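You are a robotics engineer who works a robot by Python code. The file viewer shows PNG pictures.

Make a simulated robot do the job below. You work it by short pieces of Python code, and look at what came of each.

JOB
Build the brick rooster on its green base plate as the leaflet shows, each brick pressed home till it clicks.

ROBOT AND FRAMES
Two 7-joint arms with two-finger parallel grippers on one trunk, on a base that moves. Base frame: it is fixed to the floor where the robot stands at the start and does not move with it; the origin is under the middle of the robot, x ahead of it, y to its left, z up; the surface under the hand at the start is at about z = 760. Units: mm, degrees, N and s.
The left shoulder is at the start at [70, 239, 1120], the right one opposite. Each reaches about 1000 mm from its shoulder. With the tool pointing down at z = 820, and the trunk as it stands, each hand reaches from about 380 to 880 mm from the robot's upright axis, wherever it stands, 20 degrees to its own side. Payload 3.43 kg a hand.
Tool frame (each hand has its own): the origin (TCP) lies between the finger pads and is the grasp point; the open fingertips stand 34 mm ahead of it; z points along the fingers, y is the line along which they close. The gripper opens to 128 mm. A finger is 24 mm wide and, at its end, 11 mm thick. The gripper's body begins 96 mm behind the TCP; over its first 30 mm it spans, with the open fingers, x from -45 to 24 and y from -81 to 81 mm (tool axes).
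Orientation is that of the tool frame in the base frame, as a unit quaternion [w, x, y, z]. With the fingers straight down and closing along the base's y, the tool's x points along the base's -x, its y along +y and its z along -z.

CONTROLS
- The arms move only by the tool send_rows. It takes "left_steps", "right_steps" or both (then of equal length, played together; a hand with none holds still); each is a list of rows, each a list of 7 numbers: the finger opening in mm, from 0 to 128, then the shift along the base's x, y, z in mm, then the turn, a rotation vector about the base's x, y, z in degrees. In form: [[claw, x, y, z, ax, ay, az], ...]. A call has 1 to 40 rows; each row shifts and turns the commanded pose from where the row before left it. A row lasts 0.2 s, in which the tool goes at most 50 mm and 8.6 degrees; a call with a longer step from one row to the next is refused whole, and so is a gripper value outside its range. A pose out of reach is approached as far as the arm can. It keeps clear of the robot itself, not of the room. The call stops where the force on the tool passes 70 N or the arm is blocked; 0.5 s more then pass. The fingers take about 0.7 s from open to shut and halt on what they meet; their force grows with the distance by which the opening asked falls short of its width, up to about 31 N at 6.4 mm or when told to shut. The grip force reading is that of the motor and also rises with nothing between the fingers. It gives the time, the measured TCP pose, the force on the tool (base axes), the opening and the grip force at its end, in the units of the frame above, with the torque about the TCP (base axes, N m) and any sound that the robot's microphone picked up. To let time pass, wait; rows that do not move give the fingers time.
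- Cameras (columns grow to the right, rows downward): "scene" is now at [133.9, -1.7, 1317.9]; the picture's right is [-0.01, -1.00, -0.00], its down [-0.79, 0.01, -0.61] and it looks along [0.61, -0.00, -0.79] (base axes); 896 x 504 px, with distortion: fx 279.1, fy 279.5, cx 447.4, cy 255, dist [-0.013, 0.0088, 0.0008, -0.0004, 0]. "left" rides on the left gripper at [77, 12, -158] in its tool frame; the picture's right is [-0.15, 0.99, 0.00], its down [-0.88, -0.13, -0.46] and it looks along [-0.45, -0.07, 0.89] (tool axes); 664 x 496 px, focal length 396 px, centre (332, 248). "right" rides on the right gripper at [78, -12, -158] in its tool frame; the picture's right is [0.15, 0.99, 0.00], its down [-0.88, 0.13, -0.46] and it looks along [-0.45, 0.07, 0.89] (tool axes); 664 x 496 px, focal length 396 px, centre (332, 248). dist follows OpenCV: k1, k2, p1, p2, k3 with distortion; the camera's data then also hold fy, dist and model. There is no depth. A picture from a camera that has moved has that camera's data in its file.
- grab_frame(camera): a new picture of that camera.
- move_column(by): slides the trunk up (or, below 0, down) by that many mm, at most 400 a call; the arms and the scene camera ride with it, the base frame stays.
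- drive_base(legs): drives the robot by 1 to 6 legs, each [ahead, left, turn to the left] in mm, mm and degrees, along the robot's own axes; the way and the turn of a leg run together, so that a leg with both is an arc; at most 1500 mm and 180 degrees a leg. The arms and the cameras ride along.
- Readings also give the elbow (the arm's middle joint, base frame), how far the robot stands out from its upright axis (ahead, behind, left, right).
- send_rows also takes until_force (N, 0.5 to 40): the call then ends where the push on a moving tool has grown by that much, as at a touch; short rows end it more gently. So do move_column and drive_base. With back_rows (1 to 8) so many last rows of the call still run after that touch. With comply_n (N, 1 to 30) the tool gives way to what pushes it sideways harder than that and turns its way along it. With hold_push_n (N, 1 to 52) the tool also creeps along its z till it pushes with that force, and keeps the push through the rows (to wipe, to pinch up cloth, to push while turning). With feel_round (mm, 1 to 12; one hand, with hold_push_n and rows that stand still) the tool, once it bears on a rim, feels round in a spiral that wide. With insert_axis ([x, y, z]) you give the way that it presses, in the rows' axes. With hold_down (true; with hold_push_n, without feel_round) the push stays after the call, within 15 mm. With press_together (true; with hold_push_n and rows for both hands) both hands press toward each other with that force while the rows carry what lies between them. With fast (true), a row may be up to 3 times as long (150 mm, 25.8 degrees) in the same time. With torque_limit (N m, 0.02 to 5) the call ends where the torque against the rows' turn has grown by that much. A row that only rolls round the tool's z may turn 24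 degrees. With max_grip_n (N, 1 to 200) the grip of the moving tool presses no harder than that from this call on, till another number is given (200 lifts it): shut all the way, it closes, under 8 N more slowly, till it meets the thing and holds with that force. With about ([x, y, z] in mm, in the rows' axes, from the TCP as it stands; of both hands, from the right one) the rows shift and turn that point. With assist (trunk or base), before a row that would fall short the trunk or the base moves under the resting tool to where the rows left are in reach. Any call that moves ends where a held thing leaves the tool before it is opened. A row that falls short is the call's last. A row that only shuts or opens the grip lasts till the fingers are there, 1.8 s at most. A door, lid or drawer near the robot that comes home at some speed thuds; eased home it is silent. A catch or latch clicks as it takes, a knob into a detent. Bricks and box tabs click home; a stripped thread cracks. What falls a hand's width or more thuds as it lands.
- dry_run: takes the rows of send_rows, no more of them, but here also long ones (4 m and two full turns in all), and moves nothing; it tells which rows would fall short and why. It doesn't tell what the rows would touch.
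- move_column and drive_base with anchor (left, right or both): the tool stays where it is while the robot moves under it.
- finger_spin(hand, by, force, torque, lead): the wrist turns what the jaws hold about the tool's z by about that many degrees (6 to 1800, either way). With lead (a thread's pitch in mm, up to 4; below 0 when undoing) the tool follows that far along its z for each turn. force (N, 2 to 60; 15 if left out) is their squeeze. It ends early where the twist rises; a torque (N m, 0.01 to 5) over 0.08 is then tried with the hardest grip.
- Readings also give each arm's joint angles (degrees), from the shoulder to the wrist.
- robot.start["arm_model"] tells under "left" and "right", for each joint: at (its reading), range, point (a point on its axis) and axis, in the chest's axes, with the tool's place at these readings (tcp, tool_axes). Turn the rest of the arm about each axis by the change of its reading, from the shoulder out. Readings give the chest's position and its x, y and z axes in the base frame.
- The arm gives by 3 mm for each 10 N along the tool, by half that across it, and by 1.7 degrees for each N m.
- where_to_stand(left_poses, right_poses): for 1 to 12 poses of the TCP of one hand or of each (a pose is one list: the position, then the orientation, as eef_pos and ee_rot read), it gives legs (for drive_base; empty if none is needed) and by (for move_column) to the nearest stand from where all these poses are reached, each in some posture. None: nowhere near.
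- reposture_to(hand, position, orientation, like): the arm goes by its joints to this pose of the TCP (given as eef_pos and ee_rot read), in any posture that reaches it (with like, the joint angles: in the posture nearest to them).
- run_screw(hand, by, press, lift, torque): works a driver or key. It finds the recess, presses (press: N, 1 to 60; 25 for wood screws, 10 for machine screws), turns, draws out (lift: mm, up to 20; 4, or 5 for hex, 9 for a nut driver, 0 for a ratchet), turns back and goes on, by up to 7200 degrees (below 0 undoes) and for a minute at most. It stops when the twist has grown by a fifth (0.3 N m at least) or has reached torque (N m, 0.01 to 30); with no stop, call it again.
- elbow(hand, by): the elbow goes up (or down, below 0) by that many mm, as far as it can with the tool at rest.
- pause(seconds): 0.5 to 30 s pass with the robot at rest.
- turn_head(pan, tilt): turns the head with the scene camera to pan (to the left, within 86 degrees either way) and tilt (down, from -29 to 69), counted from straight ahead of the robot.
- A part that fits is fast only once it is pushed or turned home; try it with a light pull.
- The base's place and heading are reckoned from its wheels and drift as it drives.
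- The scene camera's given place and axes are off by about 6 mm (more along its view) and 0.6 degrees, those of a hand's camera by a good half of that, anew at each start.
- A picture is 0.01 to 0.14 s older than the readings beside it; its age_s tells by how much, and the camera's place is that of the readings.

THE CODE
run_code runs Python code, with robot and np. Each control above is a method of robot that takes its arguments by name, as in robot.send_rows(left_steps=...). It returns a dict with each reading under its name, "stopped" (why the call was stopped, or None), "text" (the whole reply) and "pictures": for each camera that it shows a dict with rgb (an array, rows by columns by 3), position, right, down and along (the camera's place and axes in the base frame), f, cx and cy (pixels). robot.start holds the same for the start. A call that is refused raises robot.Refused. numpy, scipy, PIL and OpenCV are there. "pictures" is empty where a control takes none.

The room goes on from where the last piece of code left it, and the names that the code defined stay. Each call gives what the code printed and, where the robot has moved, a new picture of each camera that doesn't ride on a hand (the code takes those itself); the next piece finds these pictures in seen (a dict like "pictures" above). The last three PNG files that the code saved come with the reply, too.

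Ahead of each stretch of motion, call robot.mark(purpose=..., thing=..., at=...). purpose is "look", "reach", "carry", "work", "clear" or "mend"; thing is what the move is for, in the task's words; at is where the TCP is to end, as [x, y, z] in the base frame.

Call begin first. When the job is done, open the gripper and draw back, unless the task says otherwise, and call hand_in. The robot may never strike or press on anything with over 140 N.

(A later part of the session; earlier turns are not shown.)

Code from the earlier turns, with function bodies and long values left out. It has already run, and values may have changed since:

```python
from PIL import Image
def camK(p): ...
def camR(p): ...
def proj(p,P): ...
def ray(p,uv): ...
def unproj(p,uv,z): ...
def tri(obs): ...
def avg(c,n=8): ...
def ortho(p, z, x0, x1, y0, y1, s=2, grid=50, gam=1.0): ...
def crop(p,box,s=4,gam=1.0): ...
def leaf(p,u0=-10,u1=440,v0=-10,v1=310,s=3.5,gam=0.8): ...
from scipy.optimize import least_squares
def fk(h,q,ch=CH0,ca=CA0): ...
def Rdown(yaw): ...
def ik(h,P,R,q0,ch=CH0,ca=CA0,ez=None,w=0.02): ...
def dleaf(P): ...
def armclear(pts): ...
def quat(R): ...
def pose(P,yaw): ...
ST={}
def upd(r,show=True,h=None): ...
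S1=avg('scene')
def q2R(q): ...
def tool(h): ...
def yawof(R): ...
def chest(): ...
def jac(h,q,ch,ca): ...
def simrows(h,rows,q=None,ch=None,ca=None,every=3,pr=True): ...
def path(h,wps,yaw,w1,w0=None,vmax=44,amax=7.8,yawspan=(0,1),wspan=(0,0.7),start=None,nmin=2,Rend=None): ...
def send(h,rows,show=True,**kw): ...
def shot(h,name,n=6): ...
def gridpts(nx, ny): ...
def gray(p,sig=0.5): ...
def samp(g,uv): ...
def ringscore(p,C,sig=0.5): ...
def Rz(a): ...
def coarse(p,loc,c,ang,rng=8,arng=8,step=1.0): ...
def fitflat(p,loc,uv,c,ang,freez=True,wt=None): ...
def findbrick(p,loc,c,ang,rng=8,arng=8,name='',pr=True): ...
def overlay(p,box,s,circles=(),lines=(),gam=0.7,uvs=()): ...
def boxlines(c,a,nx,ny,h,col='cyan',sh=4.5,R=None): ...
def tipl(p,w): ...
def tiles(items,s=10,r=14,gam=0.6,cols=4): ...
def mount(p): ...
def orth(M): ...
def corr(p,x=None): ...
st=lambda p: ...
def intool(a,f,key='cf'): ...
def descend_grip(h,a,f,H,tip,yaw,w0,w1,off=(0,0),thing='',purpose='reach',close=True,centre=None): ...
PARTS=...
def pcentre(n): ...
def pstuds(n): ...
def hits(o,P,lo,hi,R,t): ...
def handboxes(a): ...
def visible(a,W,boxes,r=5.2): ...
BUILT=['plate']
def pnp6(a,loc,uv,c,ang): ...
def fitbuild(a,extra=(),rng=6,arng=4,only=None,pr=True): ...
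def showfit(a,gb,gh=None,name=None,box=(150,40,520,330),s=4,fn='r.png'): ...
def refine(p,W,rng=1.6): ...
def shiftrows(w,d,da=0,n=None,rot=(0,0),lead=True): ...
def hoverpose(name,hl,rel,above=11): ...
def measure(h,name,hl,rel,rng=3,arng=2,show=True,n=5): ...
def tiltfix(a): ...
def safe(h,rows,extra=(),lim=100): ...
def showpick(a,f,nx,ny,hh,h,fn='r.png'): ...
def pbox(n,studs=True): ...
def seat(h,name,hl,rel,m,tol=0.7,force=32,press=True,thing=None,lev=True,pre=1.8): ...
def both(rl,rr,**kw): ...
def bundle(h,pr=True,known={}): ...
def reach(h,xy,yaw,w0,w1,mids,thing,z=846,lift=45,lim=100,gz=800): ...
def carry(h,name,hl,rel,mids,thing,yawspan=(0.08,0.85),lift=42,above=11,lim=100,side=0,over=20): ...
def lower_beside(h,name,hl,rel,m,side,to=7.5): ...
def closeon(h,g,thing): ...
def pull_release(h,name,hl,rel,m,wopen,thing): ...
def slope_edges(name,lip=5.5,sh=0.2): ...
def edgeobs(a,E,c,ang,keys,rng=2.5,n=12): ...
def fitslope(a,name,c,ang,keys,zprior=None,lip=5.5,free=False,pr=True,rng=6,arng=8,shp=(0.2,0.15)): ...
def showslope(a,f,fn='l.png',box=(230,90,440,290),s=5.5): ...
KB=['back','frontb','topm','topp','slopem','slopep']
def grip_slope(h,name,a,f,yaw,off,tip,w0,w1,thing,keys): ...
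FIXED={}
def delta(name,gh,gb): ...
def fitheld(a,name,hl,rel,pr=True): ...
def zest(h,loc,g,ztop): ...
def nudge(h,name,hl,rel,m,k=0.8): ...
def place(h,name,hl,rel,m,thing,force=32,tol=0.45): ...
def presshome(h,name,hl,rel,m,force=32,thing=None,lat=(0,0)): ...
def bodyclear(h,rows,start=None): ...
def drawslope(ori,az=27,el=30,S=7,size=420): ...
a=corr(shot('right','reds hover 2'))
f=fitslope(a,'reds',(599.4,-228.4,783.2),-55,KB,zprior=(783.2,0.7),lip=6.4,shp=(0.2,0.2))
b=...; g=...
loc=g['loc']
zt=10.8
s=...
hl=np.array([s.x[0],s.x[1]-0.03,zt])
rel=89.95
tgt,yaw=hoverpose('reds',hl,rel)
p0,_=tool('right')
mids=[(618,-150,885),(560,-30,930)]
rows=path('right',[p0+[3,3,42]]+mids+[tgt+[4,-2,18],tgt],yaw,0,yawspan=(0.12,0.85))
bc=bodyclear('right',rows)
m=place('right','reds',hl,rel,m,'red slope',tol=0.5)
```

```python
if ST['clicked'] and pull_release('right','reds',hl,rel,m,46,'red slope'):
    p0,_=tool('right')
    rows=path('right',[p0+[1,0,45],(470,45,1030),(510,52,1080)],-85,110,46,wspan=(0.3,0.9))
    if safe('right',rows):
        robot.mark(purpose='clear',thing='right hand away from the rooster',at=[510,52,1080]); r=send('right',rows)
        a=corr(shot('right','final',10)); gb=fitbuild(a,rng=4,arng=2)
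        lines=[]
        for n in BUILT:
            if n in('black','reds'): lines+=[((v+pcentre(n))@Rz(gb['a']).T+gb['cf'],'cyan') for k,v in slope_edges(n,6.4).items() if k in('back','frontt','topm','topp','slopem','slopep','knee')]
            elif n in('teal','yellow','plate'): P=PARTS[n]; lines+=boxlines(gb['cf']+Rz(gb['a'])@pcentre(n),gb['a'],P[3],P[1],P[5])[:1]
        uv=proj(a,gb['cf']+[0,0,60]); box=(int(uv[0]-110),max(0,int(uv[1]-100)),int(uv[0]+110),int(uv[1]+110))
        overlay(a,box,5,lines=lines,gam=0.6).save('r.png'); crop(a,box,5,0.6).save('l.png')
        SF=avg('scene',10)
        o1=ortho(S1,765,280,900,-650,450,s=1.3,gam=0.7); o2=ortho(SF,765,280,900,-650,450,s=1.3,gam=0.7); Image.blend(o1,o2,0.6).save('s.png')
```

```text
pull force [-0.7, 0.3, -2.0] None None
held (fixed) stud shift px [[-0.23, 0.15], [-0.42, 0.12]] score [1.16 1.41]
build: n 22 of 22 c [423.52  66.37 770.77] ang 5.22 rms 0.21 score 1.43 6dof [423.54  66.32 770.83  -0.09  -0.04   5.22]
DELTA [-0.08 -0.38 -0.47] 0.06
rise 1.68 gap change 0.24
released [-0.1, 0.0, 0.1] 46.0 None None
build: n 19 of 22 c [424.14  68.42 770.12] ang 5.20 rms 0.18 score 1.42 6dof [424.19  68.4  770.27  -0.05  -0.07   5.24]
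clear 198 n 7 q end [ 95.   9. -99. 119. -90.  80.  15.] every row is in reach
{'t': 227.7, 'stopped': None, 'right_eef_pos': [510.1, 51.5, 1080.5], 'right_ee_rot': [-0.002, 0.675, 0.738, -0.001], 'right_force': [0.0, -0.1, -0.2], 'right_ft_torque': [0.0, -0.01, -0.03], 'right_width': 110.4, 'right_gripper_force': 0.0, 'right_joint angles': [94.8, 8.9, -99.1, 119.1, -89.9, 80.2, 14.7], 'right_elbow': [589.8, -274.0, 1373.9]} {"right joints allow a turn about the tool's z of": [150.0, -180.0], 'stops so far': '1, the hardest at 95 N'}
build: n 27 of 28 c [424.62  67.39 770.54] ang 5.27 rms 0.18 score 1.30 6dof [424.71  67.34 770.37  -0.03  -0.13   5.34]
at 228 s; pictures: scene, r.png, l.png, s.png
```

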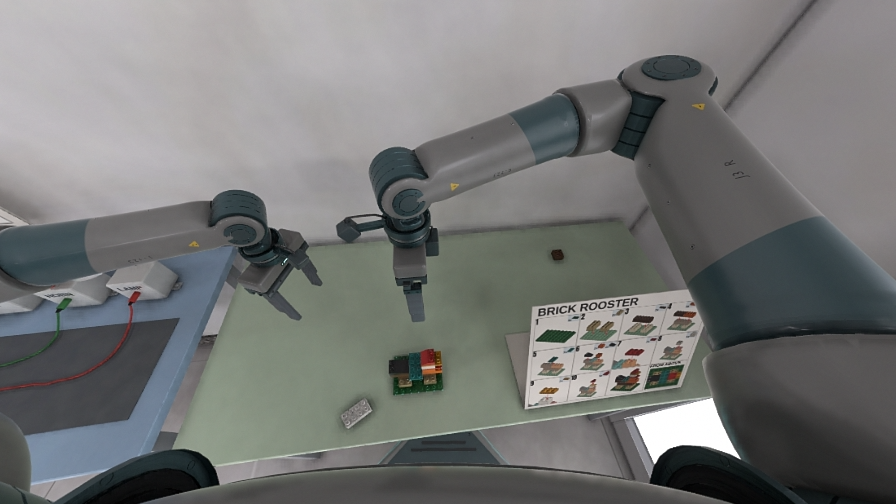

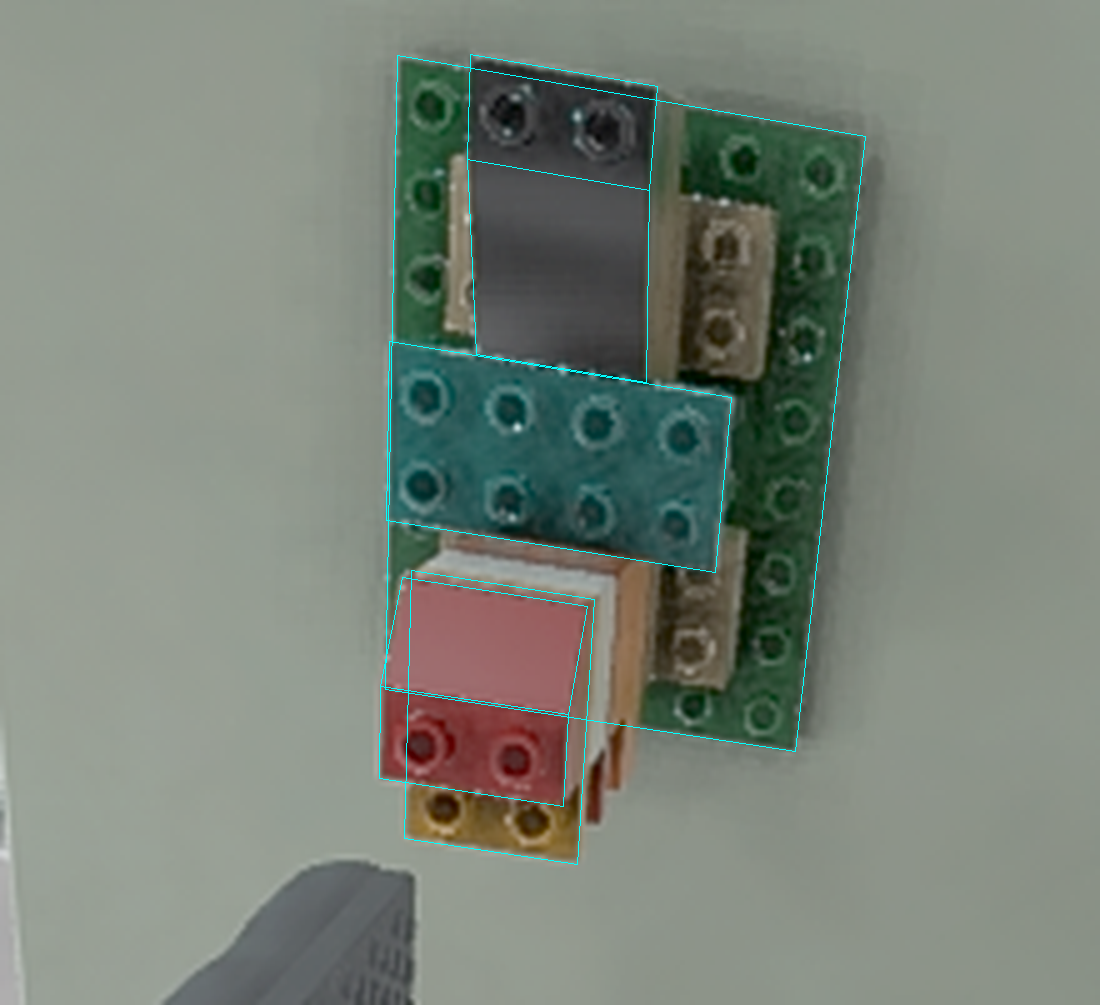

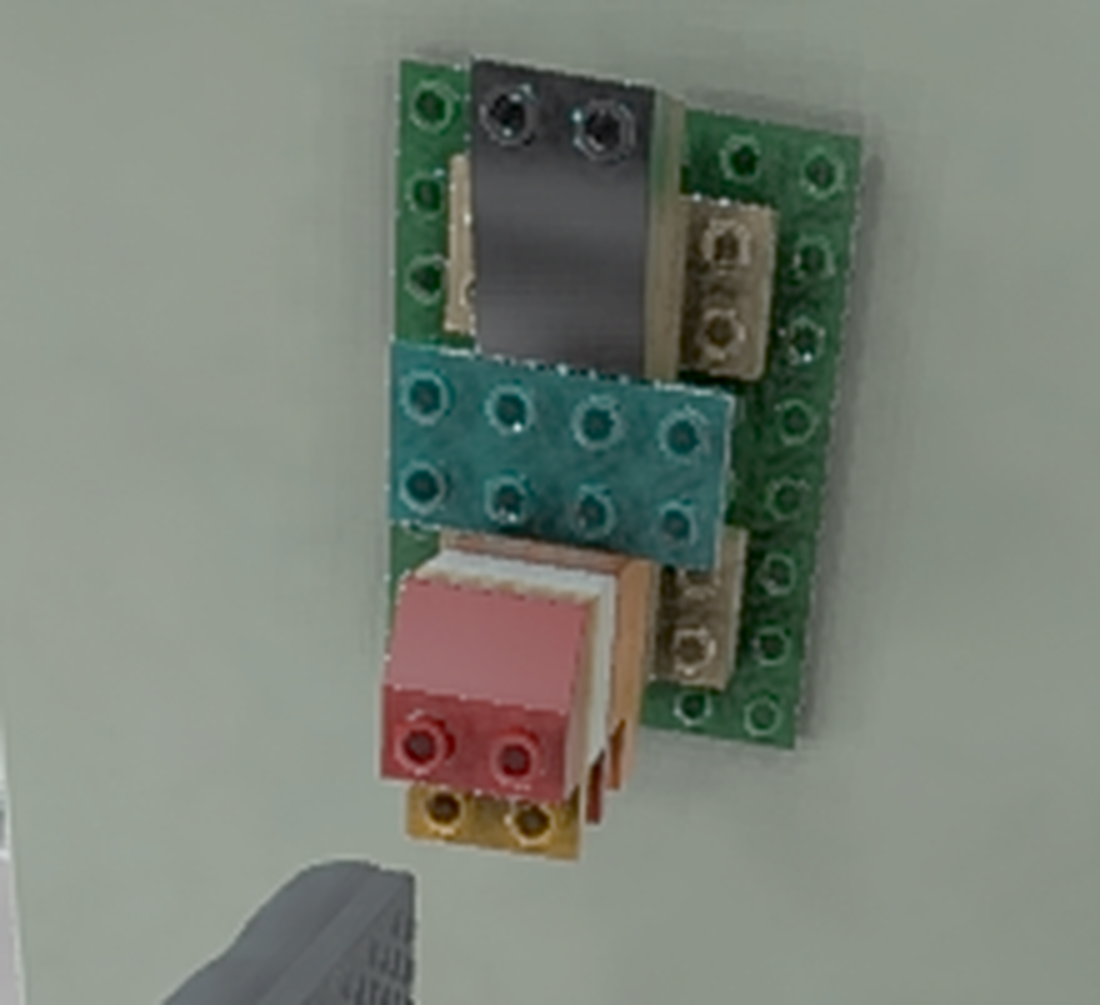

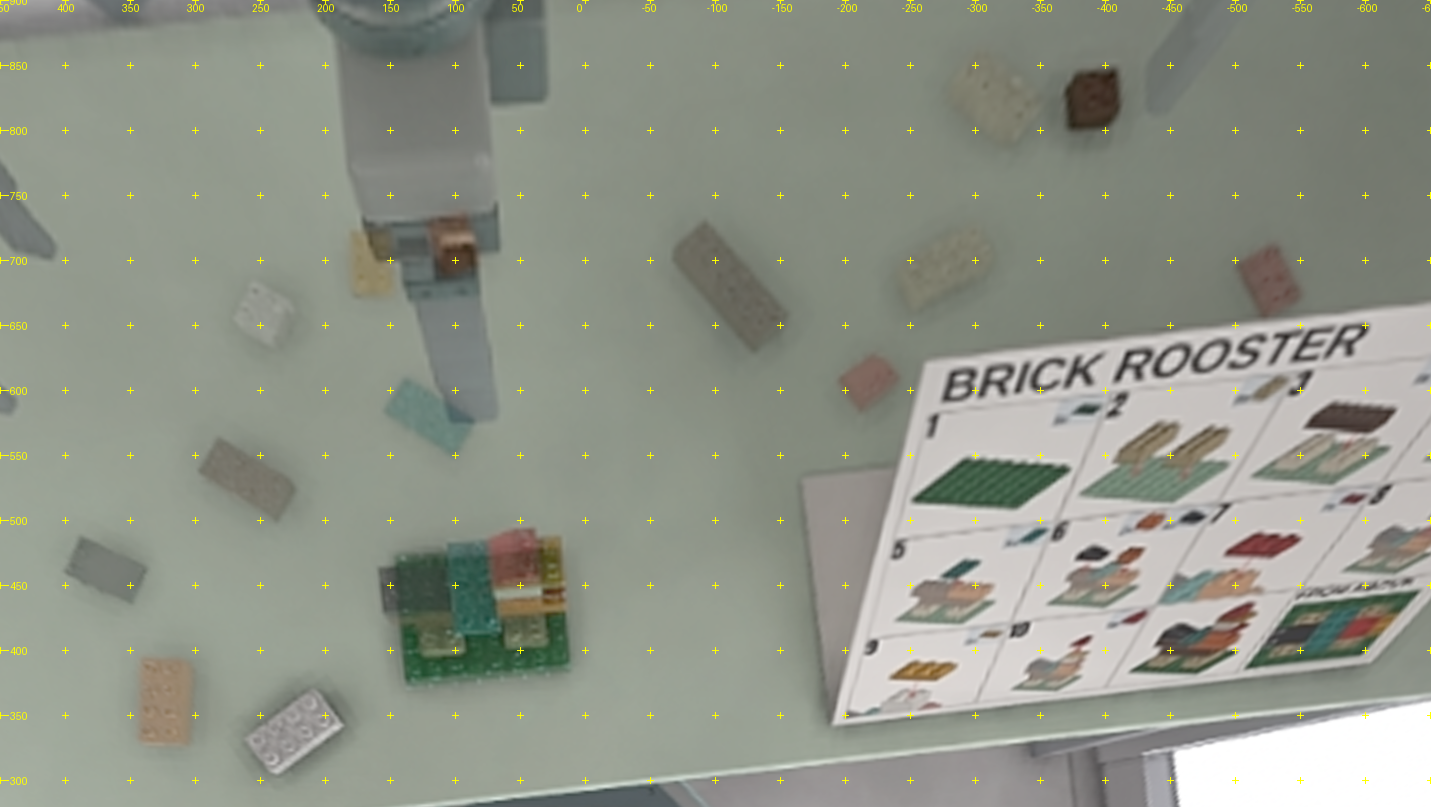

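Request:
hand_in()

```text
Handed in.
```

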